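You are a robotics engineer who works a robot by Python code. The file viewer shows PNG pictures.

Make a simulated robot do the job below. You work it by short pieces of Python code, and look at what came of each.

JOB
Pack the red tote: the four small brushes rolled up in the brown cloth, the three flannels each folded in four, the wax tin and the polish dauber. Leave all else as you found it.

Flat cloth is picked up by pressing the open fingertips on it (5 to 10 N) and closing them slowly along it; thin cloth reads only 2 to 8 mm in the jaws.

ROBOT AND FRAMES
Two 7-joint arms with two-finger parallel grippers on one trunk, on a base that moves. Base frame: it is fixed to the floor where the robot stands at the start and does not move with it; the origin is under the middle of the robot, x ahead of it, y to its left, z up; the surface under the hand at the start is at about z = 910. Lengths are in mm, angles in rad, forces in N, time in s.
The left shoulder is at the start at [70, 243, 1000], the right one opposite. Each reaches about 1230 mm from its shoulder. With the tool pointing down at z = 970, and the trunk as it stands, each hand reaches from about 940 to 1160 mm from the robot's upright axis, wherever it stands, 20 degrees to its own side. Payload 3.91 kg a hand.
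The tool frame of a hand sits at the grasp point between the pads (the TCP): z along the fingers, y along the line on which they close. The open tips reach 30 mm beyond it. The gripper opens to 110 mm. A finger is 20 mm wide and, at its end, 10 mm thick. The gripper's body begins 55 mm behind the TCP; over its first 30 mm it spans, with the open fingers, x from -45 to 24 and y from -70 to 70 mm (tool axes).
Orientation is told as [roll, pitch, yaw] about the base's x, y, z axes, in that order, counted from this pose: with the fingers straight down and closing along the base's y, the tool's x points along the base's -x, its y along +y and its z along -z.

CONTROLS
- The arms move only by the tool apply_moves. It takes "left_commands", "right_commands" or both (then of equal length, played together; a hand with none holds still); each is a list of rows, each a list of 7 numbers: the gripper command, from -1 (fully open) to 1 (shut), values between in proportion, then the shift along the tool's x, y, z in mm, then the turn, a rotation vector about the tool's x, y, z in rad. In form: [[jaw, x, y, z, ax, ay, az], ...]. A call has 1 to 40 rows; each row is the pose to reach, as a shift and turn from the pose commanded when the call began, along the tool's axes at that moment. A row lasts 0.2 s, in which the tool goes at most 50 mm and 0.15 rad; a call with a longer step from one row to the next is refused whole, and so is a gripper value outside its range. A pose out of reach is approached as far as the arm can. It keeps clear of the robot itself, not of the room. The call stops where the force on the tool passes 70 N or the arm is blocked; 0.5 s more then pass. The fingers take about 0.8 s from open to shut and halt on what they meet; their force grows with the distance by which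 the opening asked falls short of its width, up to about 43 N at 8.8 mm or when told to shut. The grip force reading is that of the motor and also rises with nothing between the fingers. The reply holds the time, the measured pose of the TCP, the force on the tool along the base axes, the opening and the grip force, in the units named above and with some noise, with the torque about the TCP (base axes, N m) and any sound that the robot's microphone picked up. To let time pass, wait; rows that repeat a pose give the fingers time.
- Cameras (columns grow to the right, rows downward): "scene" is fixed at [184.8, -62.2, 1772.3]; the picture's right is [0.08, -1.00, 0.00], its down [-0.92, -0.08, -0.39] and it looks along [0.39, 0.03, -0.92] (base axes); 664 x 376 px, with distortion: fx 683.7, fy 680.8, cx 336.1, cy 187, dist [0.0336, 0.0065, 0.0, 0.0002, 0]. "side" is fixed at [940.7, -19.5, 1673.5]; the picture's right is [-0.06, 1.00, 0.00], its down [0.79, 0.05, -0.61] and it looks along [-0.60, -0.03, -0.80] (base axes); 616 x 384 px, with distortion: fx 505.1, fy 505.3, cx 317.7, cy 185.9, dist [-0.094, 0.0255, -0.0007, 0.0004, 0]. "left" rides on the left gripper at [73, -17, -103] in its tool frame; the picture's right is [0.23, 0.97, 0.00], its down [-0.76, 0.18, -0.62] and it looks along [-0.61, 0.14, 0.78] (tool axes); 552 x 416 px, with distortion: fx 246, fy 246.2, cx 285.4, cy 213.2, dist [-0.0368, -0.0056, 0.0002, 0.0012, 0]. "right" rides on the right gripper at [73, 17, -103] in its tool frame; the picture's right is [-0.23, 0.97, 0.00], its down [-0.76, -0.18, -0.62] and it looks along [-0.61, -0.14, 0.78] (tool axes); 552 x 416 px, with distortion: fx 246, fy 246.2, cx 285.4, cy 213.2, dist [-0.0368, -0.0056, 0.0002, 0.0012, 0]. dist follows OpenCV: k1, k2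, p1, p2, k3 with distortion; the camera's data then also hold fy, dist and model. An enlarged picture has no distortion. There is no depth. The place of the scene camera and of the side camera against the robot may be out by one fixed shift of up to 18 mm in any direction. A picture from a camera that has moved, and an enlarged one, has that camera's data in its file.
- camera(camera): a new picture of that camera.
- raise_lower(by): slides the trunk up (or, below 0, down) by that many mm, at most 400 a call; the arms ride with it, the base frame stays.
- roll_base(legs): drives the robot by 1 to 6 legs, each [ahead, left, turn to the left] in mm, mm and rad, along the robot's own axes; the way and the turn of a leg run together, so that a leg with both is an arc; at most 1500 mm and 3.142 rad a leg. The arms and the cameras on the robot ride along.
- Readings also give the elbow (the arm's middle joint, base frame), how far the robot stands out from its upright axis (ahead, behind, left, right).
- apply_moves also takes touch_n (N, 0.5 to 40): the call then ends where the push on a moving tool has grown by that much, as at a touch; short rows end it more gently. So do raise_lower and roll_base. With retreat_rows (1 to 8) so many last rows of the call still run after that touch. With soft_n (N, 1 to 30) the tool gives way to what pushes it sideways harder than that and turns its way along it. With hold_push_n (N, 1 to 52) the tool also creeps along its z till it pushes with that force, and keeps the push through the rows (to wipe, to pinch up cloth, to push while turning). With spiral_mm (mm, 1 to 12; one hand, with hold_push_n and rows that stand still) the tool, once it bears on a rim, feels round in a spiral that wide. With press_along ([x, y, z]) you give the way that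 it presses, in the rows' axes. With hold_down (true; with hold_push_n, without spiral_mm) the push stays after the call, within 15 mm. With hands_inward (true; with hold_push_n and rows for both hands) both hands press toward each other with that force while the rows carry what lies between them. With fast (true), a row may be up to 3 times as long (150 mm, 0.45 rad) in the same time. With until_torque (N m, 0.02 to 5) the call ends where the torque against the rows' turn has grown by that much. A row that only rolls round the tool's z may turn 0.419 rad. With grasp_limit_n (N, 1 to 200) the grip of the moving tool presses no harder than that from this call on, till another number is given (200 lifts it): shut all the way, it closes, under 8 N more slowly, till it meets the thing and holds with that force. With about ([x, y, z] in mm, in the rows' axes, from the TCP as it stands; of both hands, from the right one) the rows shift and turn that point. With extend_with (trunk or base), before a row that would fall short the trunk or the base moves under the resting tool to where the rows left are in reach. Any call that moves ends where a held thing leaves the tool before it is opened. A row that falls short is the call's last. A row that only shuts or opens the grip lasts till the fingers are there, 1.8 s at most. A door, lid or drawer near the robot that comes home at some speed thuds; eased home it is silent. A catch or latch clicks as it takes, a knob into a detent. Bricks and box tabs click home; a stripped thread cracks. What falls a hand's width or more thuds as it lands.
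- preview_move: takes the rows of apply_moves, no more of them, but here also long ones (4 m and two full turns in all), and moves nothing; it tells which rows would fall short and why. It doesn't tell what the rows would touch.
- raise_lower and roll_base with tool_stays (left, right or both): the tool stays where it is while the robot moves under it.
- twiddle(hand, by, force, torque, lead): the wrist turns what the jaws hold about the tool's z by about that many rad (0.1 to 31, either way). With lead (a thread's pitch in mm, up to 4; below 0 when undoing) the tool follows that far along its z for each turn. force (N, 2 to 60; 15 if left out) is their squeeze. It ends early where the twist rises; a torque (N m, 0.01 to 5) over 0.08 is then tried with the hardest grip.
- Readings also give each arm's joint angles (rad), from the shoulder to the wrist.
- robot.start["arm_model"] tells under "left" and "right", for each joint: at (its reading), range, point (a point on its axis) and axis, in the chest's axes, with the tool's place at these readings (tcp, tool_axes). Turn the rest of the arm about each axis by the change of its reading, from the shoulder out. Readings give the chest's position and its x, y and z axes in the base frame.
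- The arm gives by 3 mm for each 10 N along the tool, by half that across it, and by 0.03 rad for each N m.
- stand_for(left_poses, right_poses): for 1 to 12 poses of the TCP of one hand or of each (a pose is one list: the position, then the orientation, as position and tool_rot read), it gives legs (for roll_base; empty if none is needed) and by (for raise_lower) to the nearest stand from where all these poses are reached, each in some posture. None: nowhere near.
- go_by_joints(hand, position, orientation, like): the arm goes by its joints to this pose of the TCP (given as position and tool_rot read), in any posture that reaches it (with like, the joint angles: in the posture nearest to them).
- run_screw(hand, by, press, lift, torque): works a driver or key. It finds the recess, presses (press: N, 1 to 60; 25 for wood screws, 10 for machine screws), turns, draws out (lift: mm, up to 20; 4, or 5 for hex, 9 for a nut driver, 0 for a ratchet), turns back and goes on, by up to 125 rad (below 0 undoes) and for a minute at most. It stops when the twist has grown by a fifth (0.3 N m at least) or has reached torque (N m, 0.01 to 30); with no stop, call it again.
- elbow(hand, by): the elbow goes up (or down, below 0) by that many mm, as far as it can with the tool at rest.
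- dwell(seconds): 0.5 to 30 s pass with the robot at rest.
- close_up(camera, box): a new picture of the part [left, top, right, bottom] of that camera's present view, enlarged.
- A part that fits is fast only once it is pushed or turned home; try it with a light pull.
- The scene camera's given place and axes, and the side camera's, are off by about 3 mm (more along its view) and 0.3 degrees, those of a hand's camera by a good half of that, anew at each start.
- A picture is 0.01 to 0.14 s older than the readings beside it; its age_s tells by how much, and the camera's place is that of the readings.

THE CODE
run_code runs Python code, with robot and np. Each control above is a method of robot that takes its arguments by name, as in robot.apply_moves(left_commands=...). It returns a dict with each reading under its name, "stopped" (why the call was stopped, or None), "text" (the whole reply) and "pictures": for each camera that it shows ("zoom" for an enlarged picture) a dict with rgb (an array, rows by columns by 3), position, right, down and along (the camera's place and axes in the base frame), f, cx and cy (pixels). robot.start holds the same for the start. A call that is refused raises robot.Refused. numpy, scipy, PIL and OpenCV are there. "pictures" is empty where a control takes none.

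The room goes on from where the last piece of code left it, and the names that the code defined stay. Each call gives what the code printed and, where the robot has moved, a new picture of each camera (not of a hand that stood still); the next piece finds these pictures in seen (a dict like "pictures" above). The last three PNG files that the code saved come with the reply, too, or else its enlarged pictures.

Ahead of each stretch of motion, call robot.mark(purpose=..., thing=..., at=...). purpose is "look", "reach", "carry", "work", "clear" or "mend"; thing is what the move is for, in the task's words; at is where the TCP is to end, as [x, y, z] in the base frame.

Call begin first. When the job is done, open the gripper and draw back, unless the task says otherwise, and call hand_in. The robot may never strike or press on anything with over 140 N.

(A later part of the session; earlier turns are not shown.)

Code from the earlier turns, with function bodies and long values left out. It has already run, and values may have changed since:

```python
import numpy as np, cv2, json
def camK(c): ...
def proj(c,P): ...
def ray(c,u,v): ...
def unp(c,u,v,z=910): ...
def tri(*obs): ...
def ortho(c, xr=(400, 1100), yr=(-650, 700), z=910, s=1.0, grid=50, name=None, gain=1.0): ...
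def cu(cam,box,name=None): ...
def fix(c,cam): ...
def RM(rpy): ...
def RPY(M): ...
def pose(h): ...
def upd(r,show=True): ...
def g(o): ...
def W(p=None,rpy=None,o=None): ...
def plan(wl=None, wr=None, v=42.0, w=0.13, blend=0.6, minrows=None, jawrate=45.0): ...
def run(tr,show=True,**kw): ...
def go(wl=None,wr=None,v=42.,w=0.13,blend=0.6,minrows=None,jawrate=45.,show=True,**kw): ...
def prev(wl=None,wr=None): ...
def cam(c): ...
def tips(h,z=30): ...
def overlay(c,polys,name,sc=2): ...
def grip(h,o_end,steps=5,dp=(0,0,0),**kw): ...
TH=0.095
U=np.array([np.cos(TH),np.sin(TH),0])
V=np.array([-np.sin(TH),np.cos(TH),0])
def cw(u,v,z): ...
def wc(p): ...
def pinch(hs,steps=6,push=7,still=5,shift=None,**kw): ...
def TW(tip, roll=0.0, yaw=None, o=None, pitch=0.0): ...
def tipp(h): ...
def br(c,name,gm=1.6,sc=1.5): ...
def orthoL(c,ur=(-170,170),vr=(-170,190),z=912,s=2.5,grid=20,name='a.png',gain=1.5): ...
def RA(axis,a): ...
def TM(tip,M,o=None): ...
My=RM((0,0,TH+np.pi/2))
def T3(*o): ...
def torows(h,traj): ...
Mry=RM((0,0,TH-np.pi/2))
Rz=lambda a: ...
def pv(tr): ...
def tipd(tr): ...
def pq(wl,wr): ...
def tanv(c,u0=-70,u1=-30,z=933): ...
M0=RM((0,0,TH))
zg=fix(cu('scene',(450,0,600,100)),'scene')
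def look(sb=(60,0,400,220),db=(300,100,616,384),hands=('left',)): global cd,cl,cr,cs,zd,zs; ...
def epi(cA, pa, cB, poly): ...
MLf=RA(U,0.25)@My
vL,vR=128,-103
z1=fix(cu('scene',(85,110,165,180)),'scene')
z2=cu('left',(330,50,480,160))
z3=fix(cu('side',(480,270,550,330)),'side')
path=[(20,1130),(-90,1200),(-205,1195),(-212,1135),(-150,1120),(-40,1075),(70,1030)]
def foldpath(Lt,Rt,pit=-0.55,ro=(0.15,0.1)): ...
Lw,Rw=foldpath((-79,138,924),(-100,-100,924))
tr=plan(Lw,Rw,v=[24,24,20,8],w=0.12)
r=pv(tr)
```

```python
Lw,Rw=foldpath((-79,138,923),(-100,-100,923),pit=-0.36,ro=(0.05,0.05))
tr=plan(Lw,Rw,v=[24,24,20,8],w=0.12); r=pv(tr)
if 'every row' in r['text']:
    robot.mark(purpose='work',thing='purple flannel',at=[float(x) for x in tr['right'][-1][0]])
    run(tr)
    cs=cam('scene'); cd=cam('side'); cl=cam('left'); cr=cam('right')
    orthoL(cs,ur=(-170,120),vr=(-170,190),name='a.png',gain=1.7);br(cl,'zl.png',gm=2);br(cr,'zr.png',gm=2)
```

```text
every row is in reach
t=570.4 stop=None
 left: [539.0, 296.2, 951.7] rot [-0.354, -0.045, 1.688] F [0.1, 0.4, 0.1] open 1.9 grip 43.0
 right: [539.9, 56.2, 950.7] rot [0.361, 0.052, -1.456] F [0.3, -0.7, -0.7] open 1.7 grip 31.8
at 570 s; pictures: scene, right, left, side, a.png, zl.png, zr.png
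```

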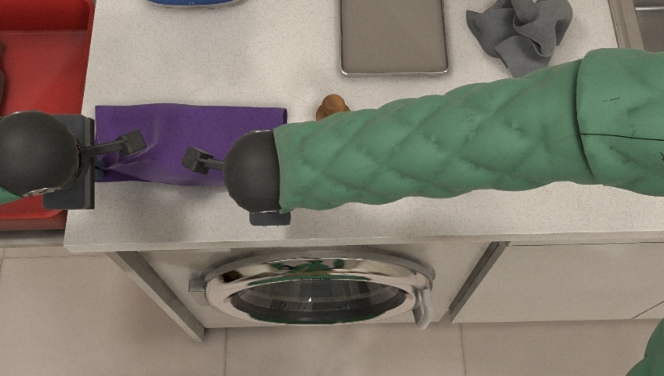

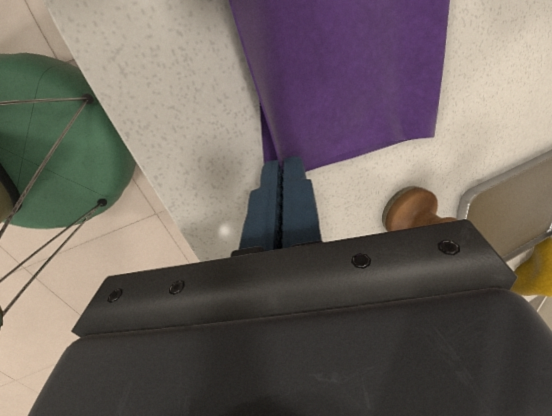

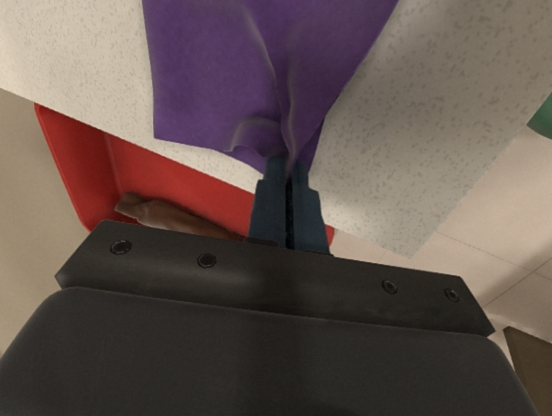

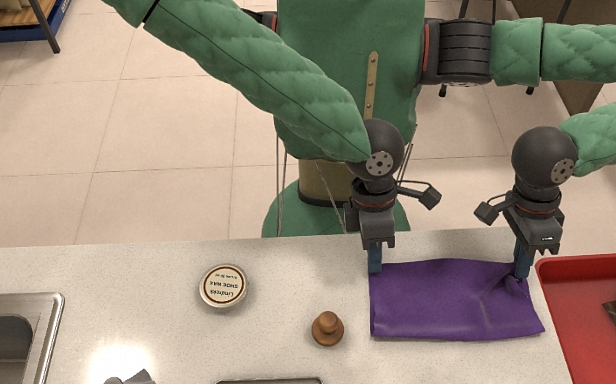

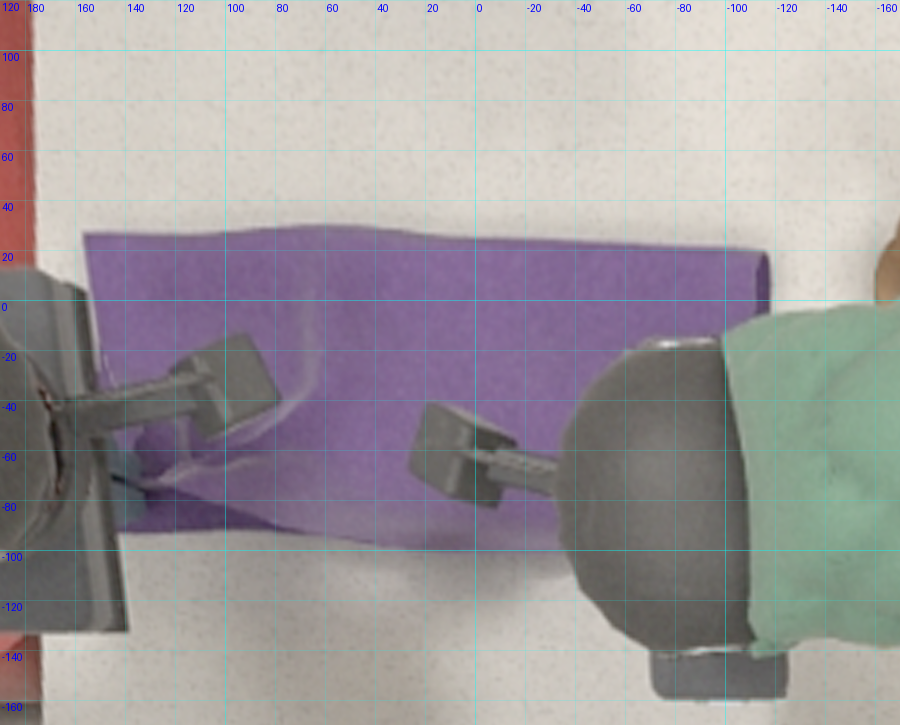

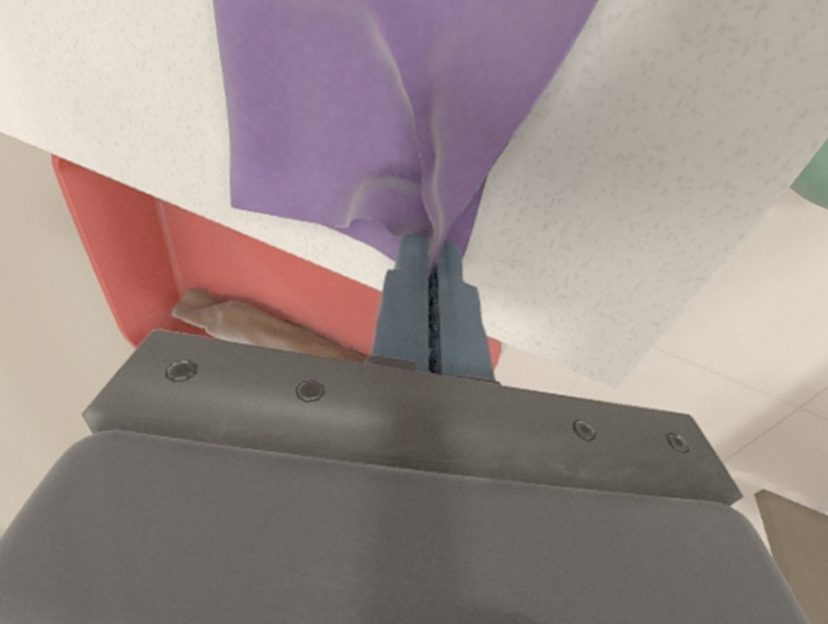

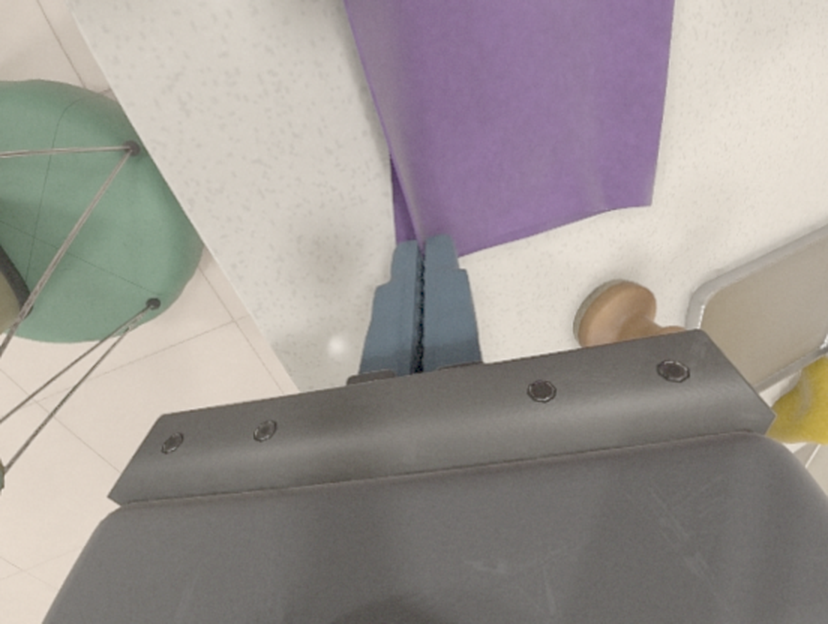

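```python
robot.mark(purpose='clear',thing='purple flannel',at=[float(x) for x in cw(-95,150,1030)])
tl=wc(tipp('left'));tr_=wc(tipp('right'));Ml=pose('left')[1];Mr=pose('right')[1]
Lw=[TM(cw(tl[0]-4,tl[1]+2,925),Ml,18),TM(cw(tl[0]-16,tl[1]+10,950),RA(V,-0.2)@My,24),TM(cw(-90,165,1000),My,34)]
Rw=[TM(cw(tr_[0]-2,tr_[1]-1,925),Mr,18),TM(cw(tr_[0]-14,tr_[1]-8,950),RA(V,-0.2)@Mry,24),TM(cw(-105,-125,1000),Mry,34)]
go(Lw,Rw,v=[10,16,30],minrows=[3,1,1])
cs=cam('scene'); cd=cam('side'); cl=cam('left'); cr=cam('right')
zd=fix(cu('side',(350,230,570,360)),'side')
orthoL(zd,ur=(-150,70),vr=(-150,190),z=914,s=3,name='a.png',gain=2);orthoL(cs,ur=(-150,70),vr=(-150,190),z=914,s=3,name='b.png',gain=2)
```

```text
t=572.9 stop=None
 left: [534.9, 324.1, 1030.3] rot [-0.005, 0.0, 1.663] F [0.0, 0.1, 0.2] open 33.5 grip 0.0
 right: [547.9, 35.4, 1029.7] rot [-0.002, 0.0, -1.471] F [-0.7, -0.5, -0.6] open 33.6 grip 0.1
at 573 s; pictures: scene, right, left, side, a.png, b.png
```

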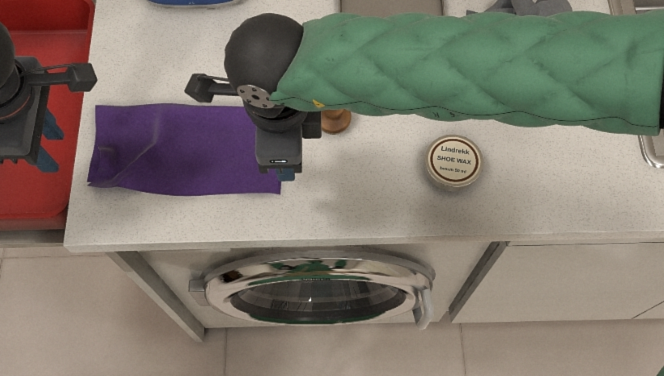

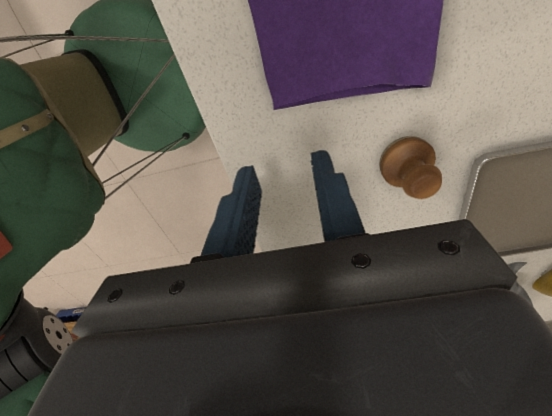

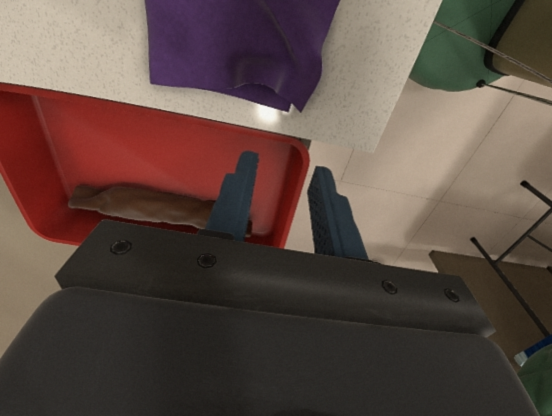

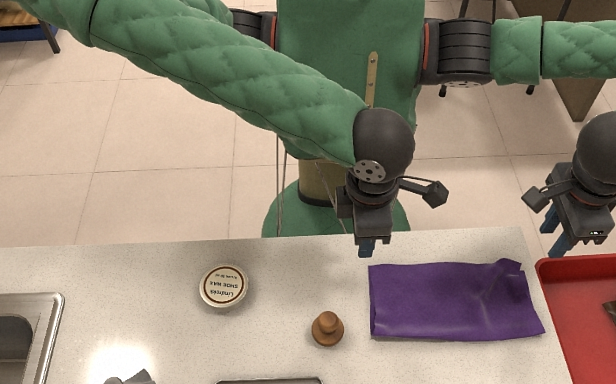

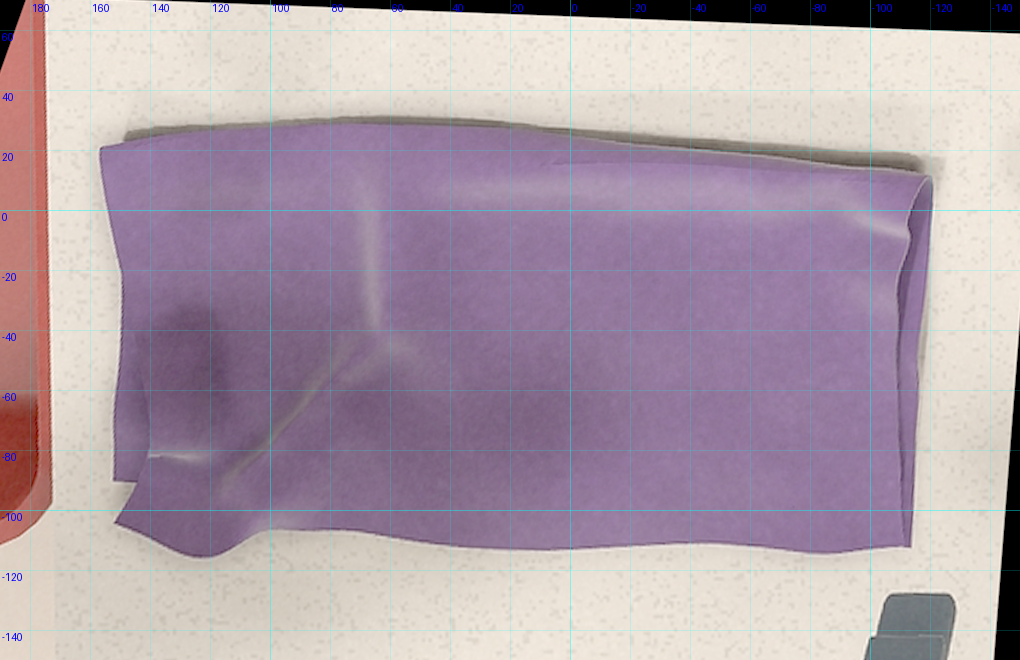

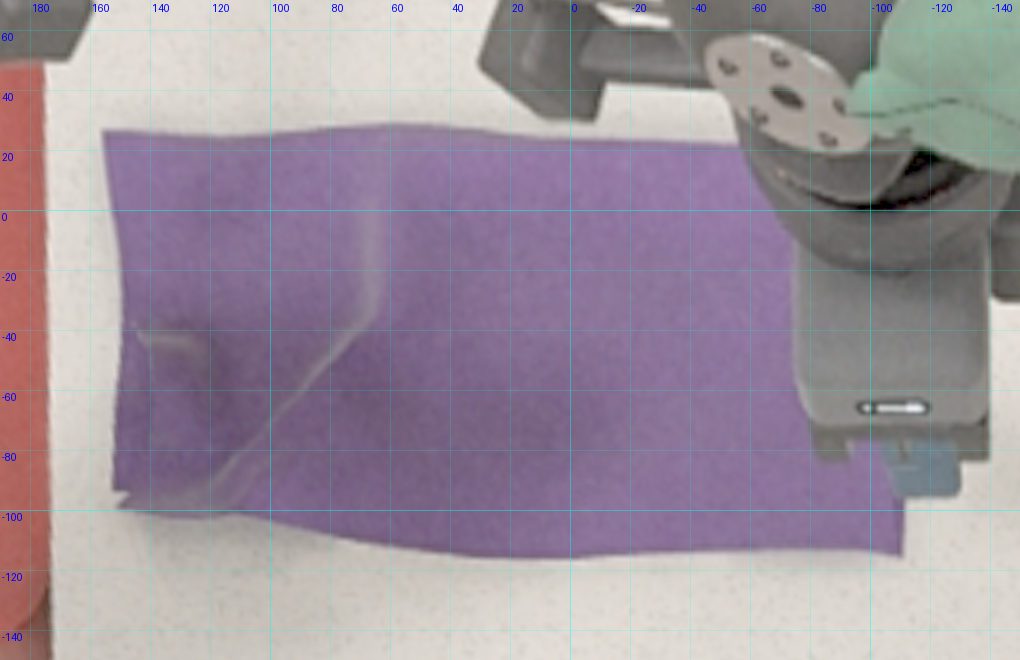

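```python
print(unp(zg,330,330,912),unp(zg,114,36,912))
Mb=RM((0,0,TH+np.pi))
robot.mark(purpose='reach',thing='purple flannel',at=[float(x) for x in cw(-46,-82,948)])
Lw=[TM(cw(-70,60,1000),RM((0,0,TH+2.3)),34),TM(cw(-46,-78,965),Mb,34),TM(cw(-46,-82,920),Mb,34)]
Rw=[TW((620,-170,1050),yaw=-0.7,o=34),TW((700,-300,1050),yaw=0,o=34),TW((700,-305,1040),yaw=0,o=34)]
tr=plan(Lw,Rw,v=[44,44,18],w=0.14); r=pv(tr)
if 'every row' in r['text']: run(tr)
cl=cam('left'); cr=cam('right')
orthoL(cl,ur=(-130,40),vr=(-140,0),z=914,s=4,grid=10,name='a.png',gain=2)
z2=cu('right',(170,60,420,260)); br(z2,'z2.png',gm=1.6,sc=2)
```

```text
[ 732.99704875 -287.15901518  912.        ] [ 866.07446913 -202.53115952  912.        ]
every row is in reach
t=577.4 stop=None
 left: [603.2, 83.7, 948.8] rot [-0.005, -0.002, -3.051] F [0.1, 0.1, 0.2] open 33.5 grip 0.0
 right: [699.1, -305.6, 1070.4] rot [0.0, -0.005, -0.009] F [-0.6, -0.5, -0.6] open 33.6 grip 0.0
at 577 s; pictures: scene, right, left, side, a.png, z2.png
```

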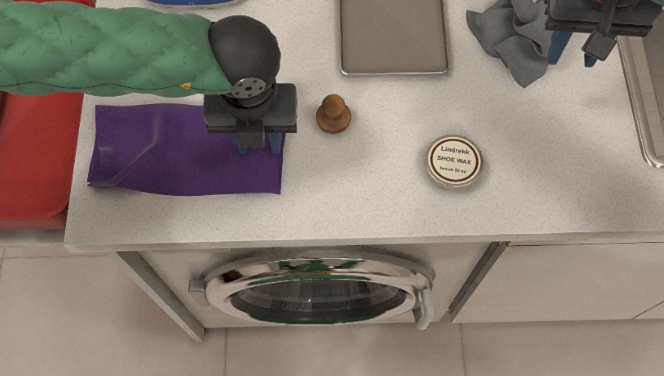

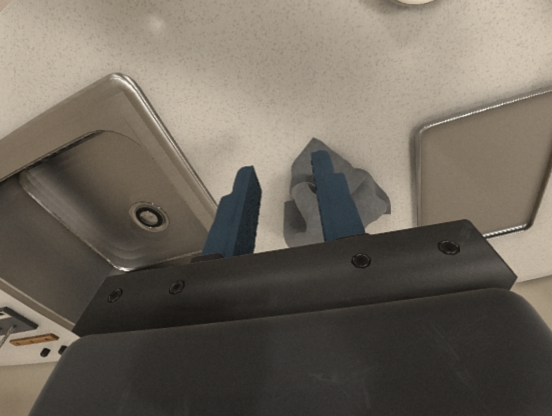

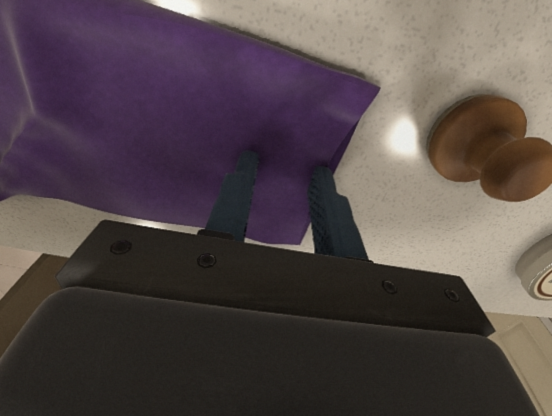

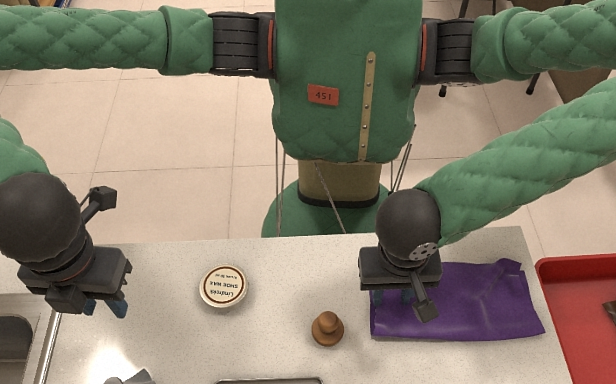

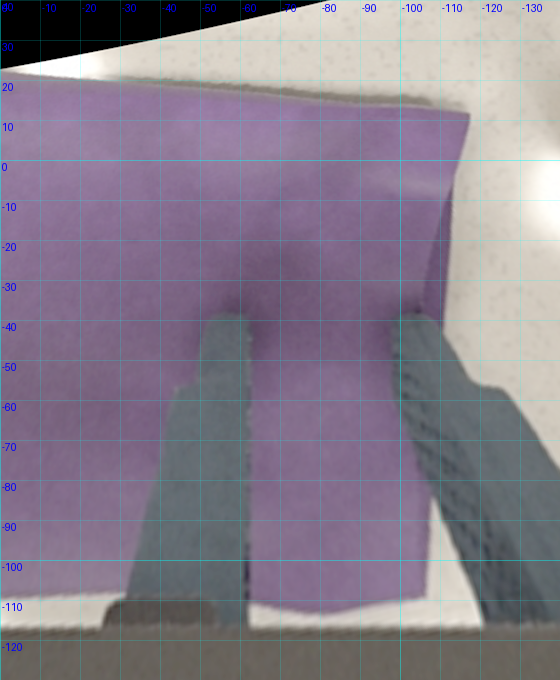

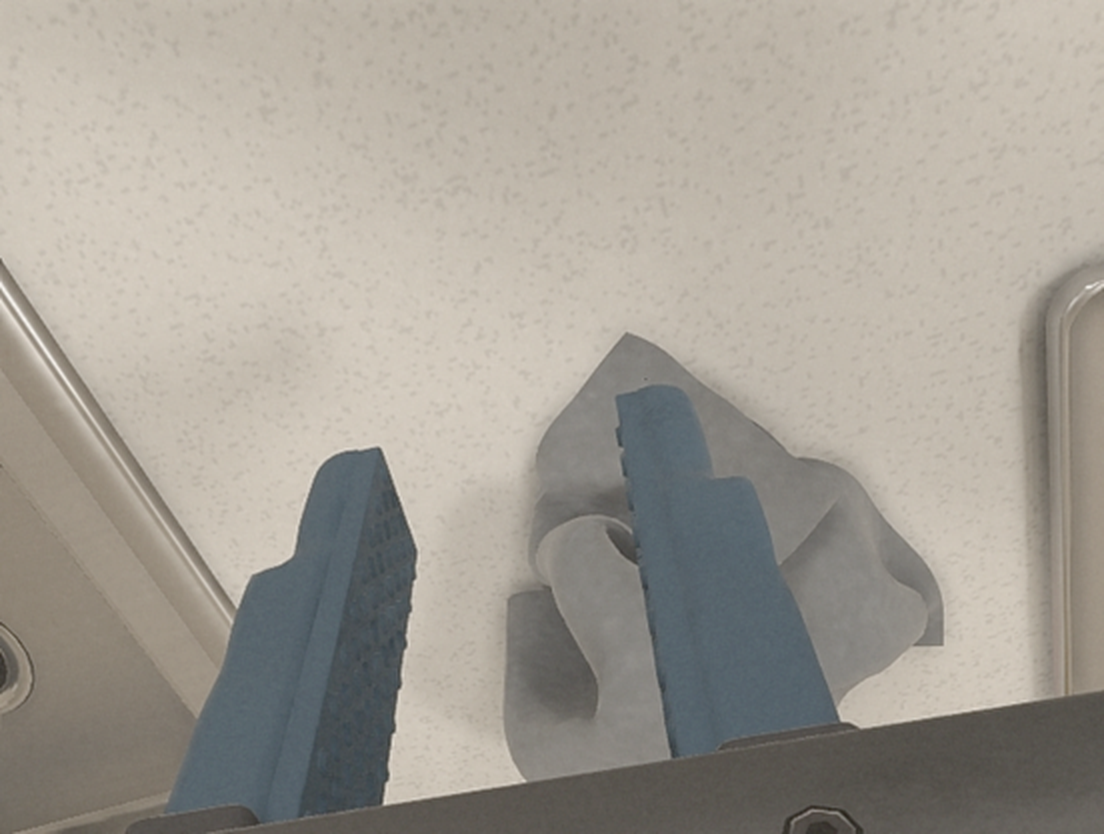

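```python
go([TM(cw(-47,-78,917),Mb,35)],None,v=6,show=False)
r=pinch(['left'],steps=6,push=9,still=4)
z1=cu('left',(180,60,400,260)); br(z1,'z1.png',gm=2.2,sc=1.5)
z3=fix(cu('side',(350,250,470,350)),'side'); br(z3,'z3.png',gm=2,sc=1.5)
```

```text
t=586.7 stop=None
 left: [601.8, 86.6, 942.0] rot [0.005, 0.005, -3.039] F [-0.2, 1.3, 8.8] open 2.8 grip 19.8
 right: [699.0, -305.9, 1070.5] rot [0.0, -0.005, -0.009] F [-0.5, -0.5, -0.3] open 33.6 grip 0.1
at 587 s; pictures: scene, left, side, z1.png, z3.png
```

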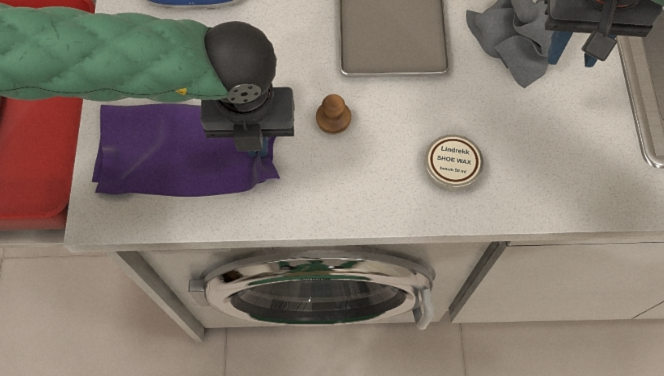

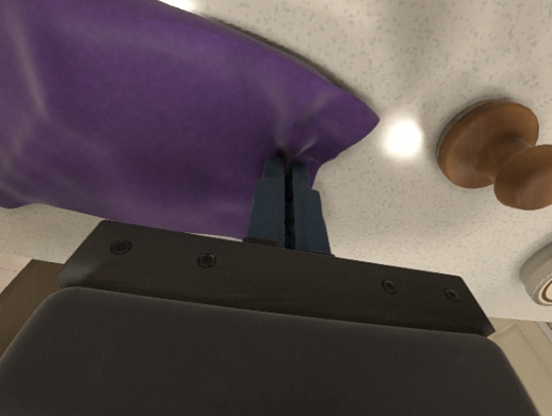

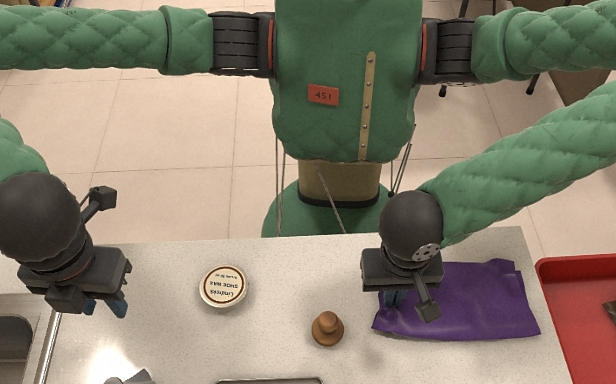

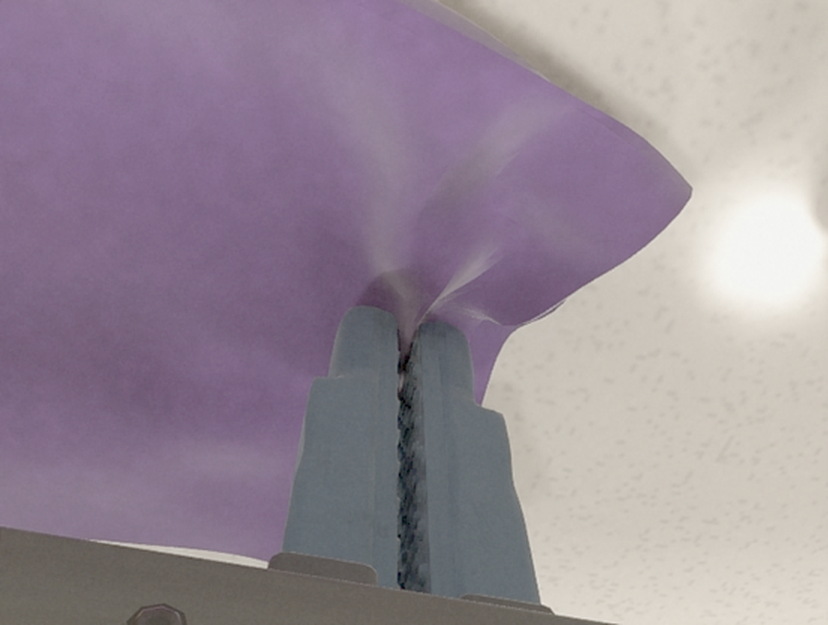

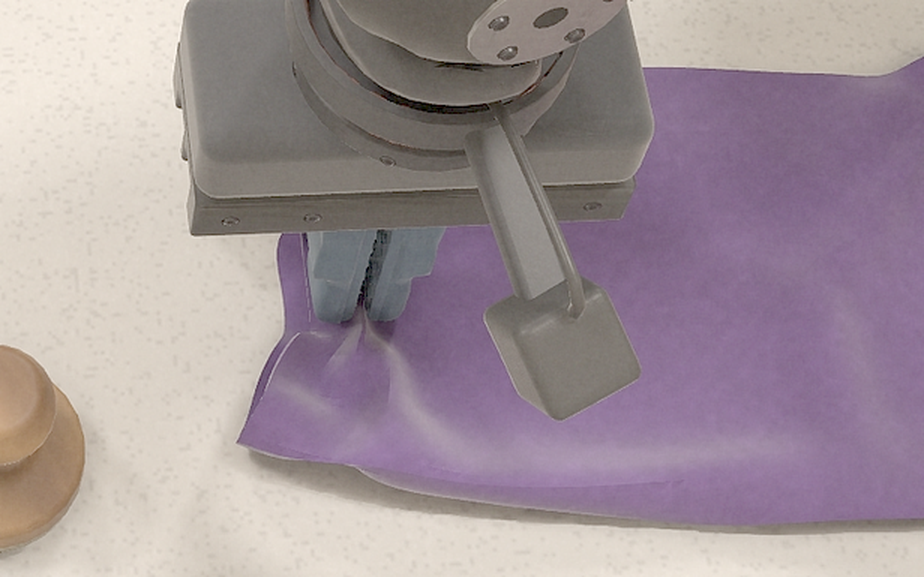

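```python
robot.mark(purpose='carry',thing='purple flannel',at=[float(x) for x in cw(-60,90,1190)])
go([TM(cw(-47,-72,945),Mb,0),TM(cw(-50,10,1080),RM((0,0,TH+2.8)),0),TM(cw(-60,90,1160),RM((0,0,TH+2.3)),0)],None,v=[15,32,32])
look(sb=(0,0,300,220),db=(380,100,616,360),hands=('left',))
```

```text
t=590.7 stop=None
 left: [573.8, 251.8, 1189.3] rot [0.0, -0.004, 2.389] F [0.0, -0.2, 0.2] open 2.6 grip 19.4
 right: [699.1, -305.1, 1070.7] rot [0.0, -0.005, -0.009] F [-0.3, -0.5, -0.3] open 33.6 grip 0.0
at 591 s; pictures: scene, left, side, zs.png, zd.png, zl.png
```

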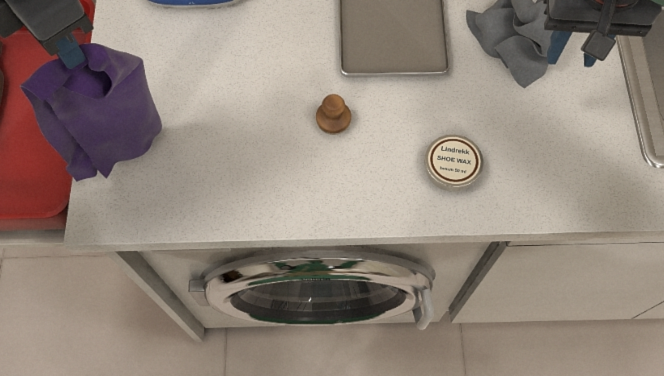

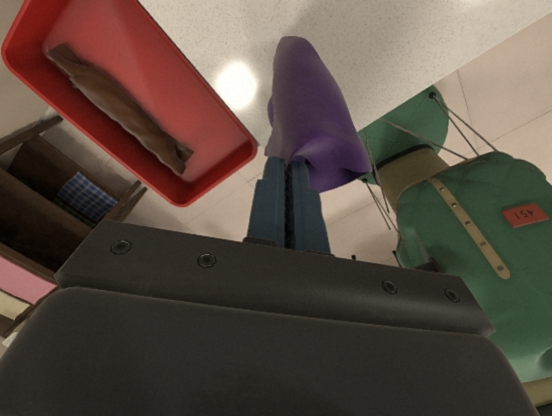

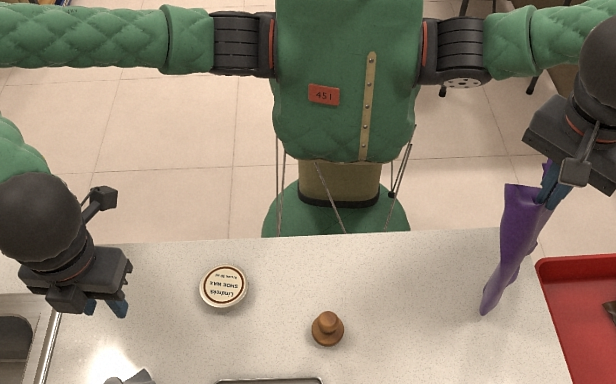

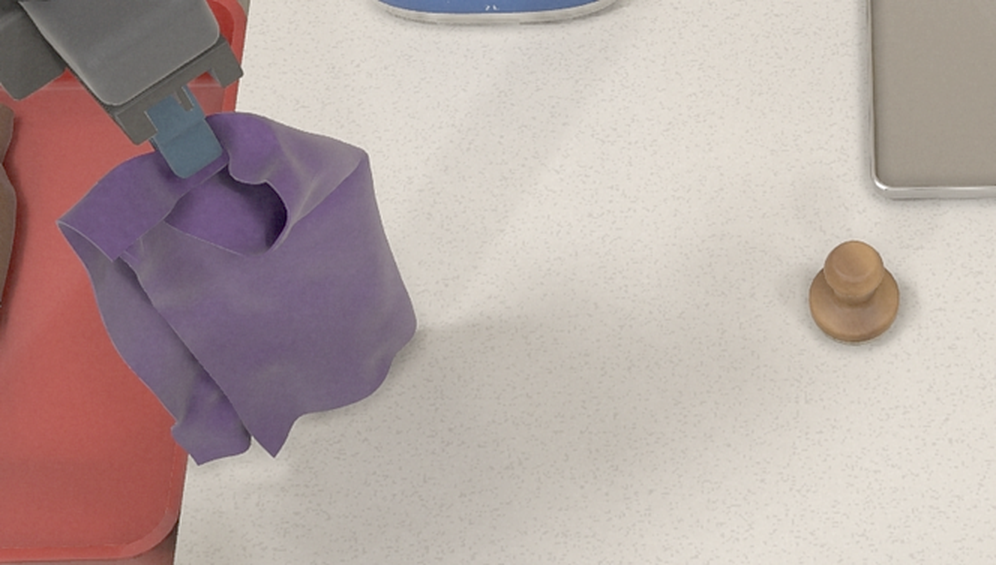

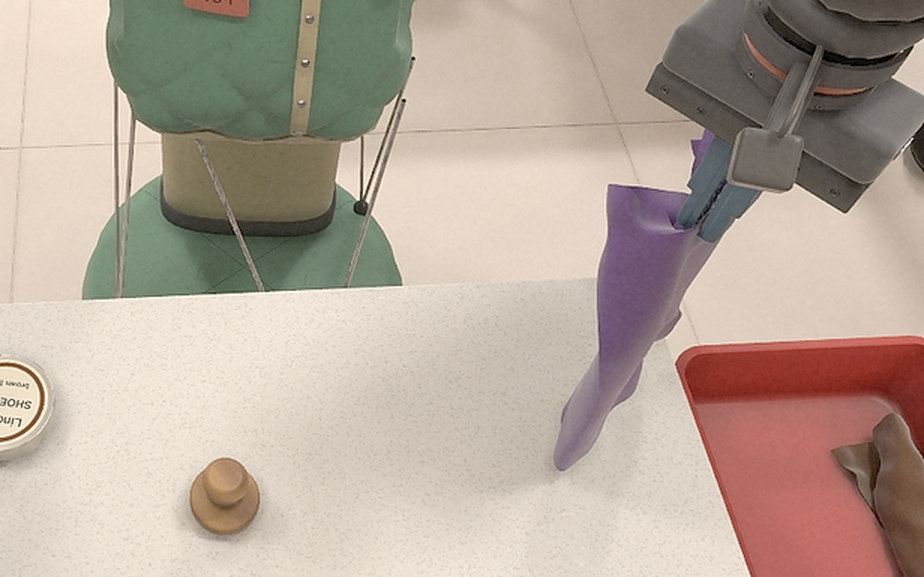

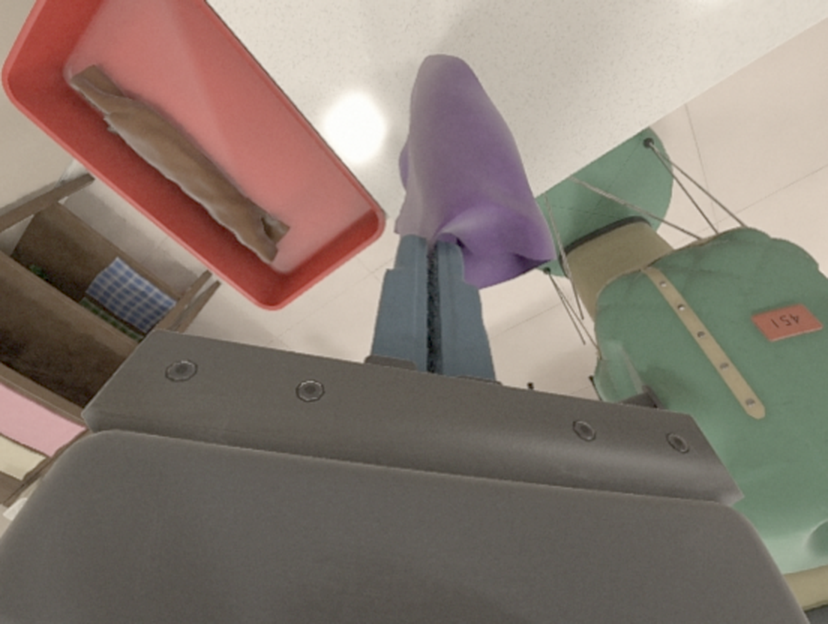

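```python
robot.mark(purpose='mend',thing='purple flannel',at=[float(x) for x in cw(-50,0,962)])
Lw=[TM(cw(-55,170,1165),RM((0,0,TH+1.2)),0),TM(cw(-50,228,1150),RM((0,0,TH+0.1)),0),TW(cw(-50,228,1112),o=0),TW(cw(-50,150,1085),o=0),TW(cw(-50,70,1005),o=0),TM(cw(-50,0,932),RA(U,0.3)@M0,0)]
tr=plan(Lw,None,v=[34,34,24,26,26,22],w=0.13); r=pv(tr)
if 'every row' in r['text']: run(tr)
cs=cam('scene'); cd=cam('side'); cl=cam('left')
orthoL(cs,ur=(-170,70),vr=(-120,240),z=914,s=2.8,name='a.png',gain=2);orthoL(cd,ur=(-170,70),vr=(-120,240),z=914,s=2.8,name='b.png',gain=2);br(cl,'zl.png',gm=2)
```

```text
every row is in reach
t=598.2 stop=None
 left: [592.5, 155.7, 960.4] rot [0.297, 0.003, 0.098] F [0.1, 0.3, 0.1] open 2.6 grip 20.2
 right: [699.0, -305.3, 1070.7] rot [0.0, -0.005, -0.009] F [-0.4, -0.3, -0.5] open 33.6 grip 0.0
at 598 s; pictures: scene, left, side, a.png, b.png, zl.png
```

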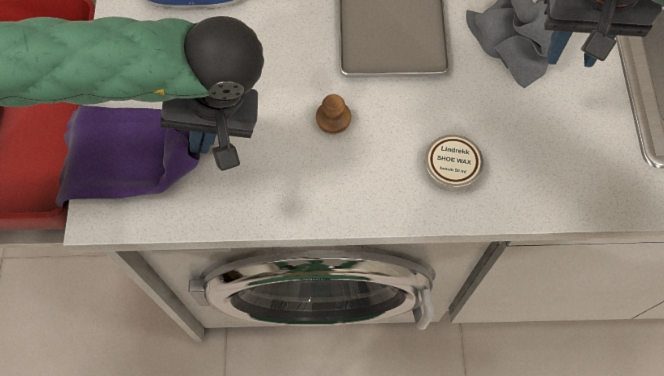

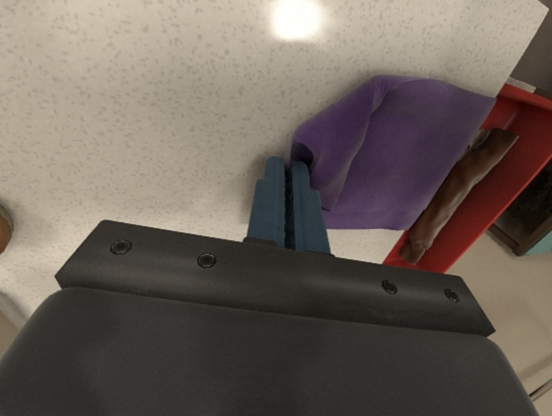

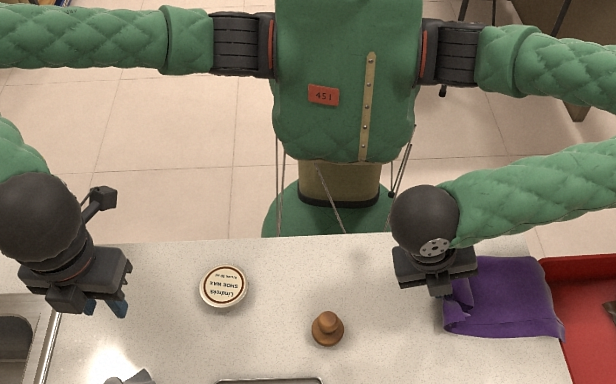

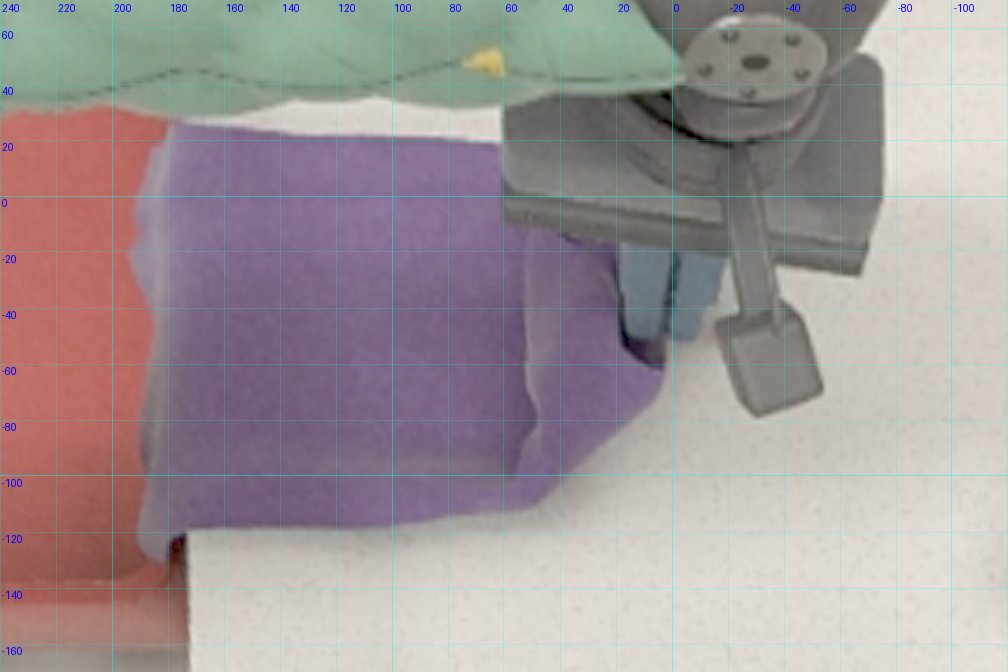

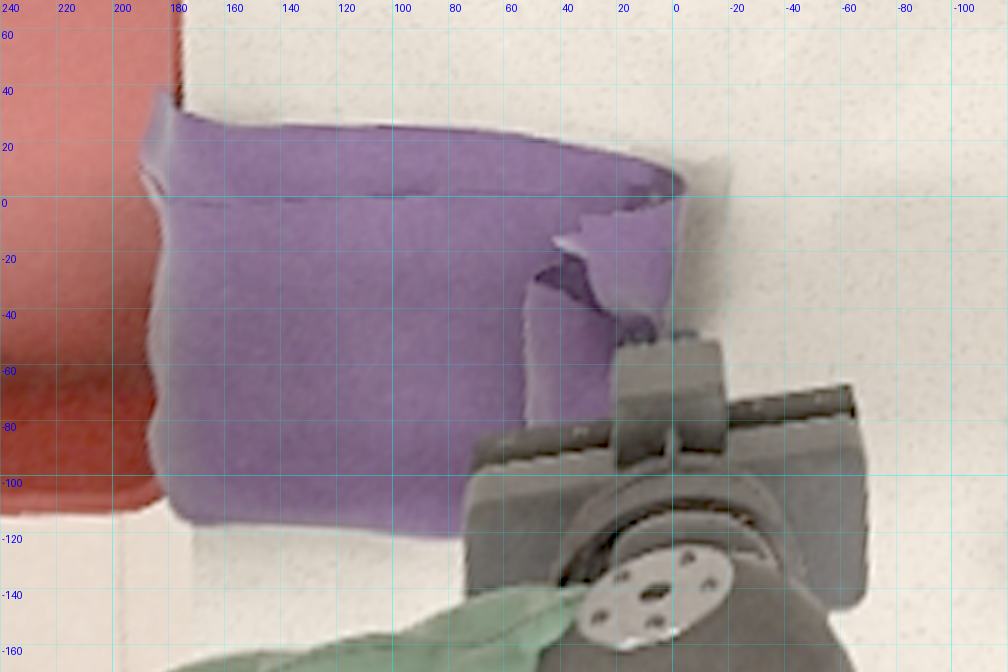

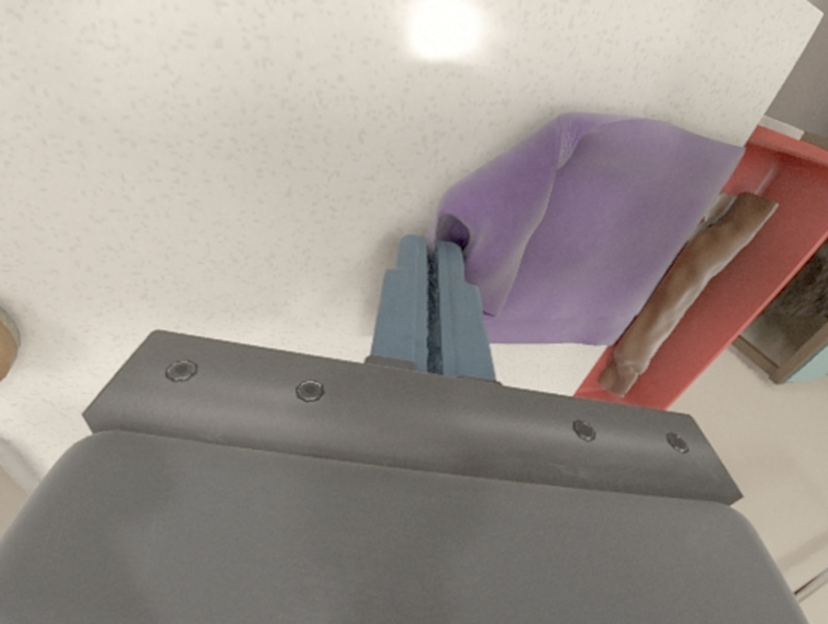

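```python
z1=fix(cu('scene',(35,95,125,220)),'scene'); br(z1,'z1.png',gm=2.4,sc=2)
z3=fix(cu('side',(515,245,600,350)),'side'); br(z3,'z3.png',gm=2.4,sc=2)
```

```text
at 598 s; pictures: z1.png, z3.png
```

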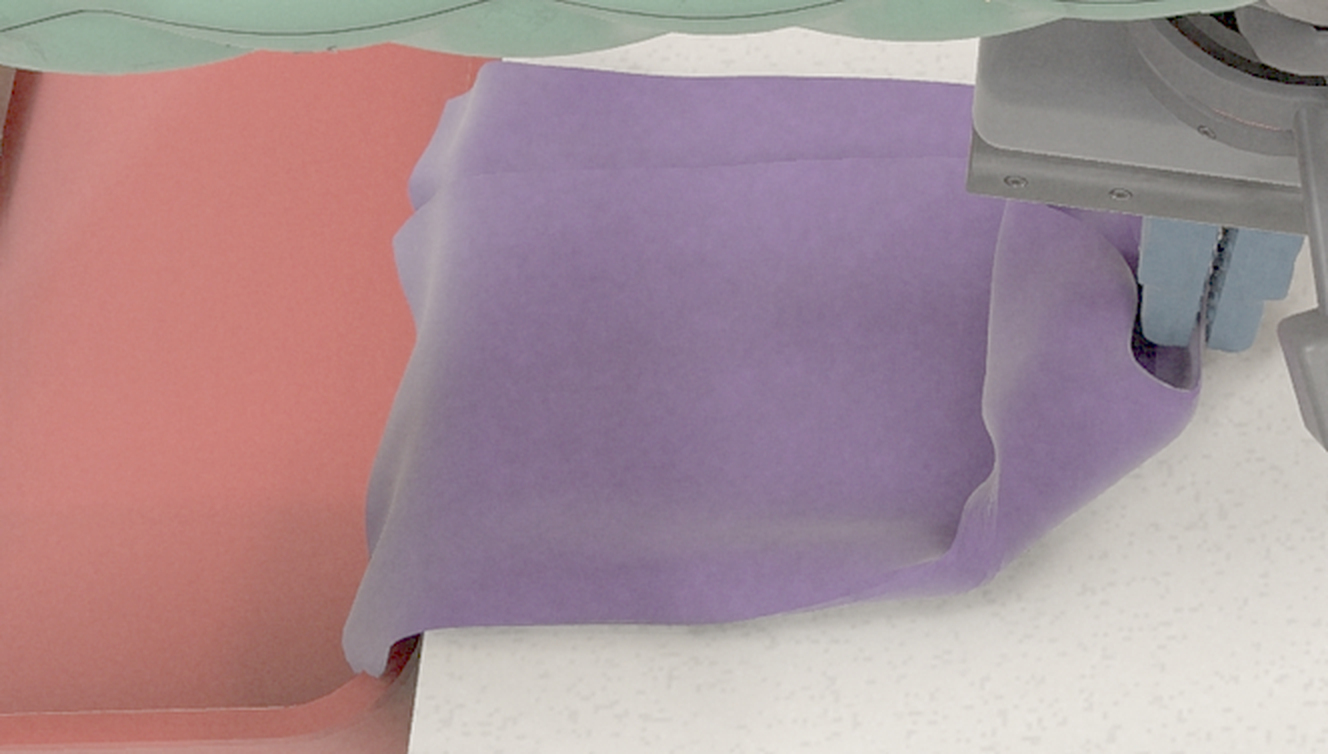

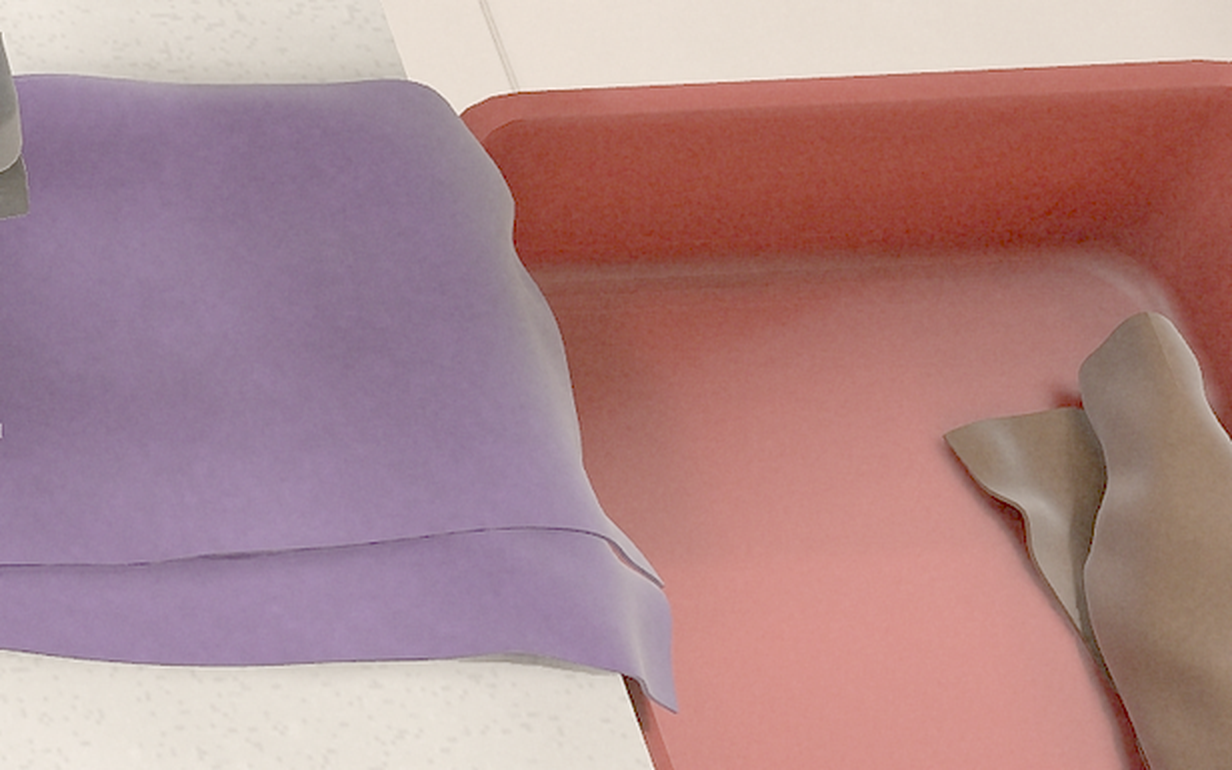

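```python
k=2
print('lower corner',T3((z1,447/k,100/k),(z3,678/k,712/k)))
print('upper corner',T3((z1,394/k,240/k),(z3,664/k,586/k)))
print('lower edge at bend',T3((z1,487/k,63/k),(z3,625/k,677/k)))
print('counter edge',wc(unp(z1,422/k,640/k,910)),wc(unp(z1,500/k,58/k,910)),wc(unp(z3,408/k,80/k,910)),wc(unp(z3,625/k,680/k,910)))
k=1.5
```

```text
lower corner (array([ 31.2, 197.7, 887.5]), array([0.5, 0.5]))
upper corner (array([ -1.7, 209.9, 877.1]), array([0.7, 0.7]))
lower edge at bend (array([ 29.6, 179.7, 907.3]), array([0.7, 0.7]))
counter edge [-121.  174.  910.] [ 29.6 176.3 910. ] [-119.   174.3  910. ] [ 31.2 177.3 910. ]
at 598 s; pictures: none, as the robot has not moved
```

```python
robot.mark(purpose='mend',thing='purple flannel',at=[float(x) for x in cw(20,240,925)])
Mh=RA(U,-1.25)@M0
go([TM(cw(-50,-13,926),RA(U,0.3)@M0,0),TM(cw(-50,-15,927),RA(U,0.3)@M0,26)],None,v=10,minrows=[1,3],show=False)
Lw=[TM(cw(-50,-15,985),RA(U,0.1)@M0,30),TM(cw(0,190,1000),RA(U,-0.8)@M0,30),TM(cw(20,235,940),Mh,30),TM(cw(20,218,915),Mh,30)]
tr=plan(Lw,None,v=[28,44,30,14],w=0.14); r=pv(tr)
if 'every row' in r['text']: run(tr)
z1=fix(cu('scene',(20,70,125,200)),'scene'); br(z1,'z1.png',gm=2.4,sc=1.5)
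z3=fix(cu('side',(515,270,616,375)),'side'); br(z3,'z3.png',gm=2.4,sc=1.5)
z2=cu('left',(170,40,420,250)); br(z2,'z2.png',gm=2.2,sc=1.5)
```

```text
every row is in reach
t=604.7 stop=None
 left: [639.7, 415.7, 924.7] rot [-1.253, -0.003, 0.089] F [0.4, 0.0, 0.8] open 28.6 grip 0.1
 right: [699.3, -303.8, 1070.9] rot [-0.002, -0.005, -0.009] F [-0.6, -0.2, -0.4] open 33.6 grip 0.1
at 605 s; pictures: scene, left, side, z1.png, z3.png, z2.png
```

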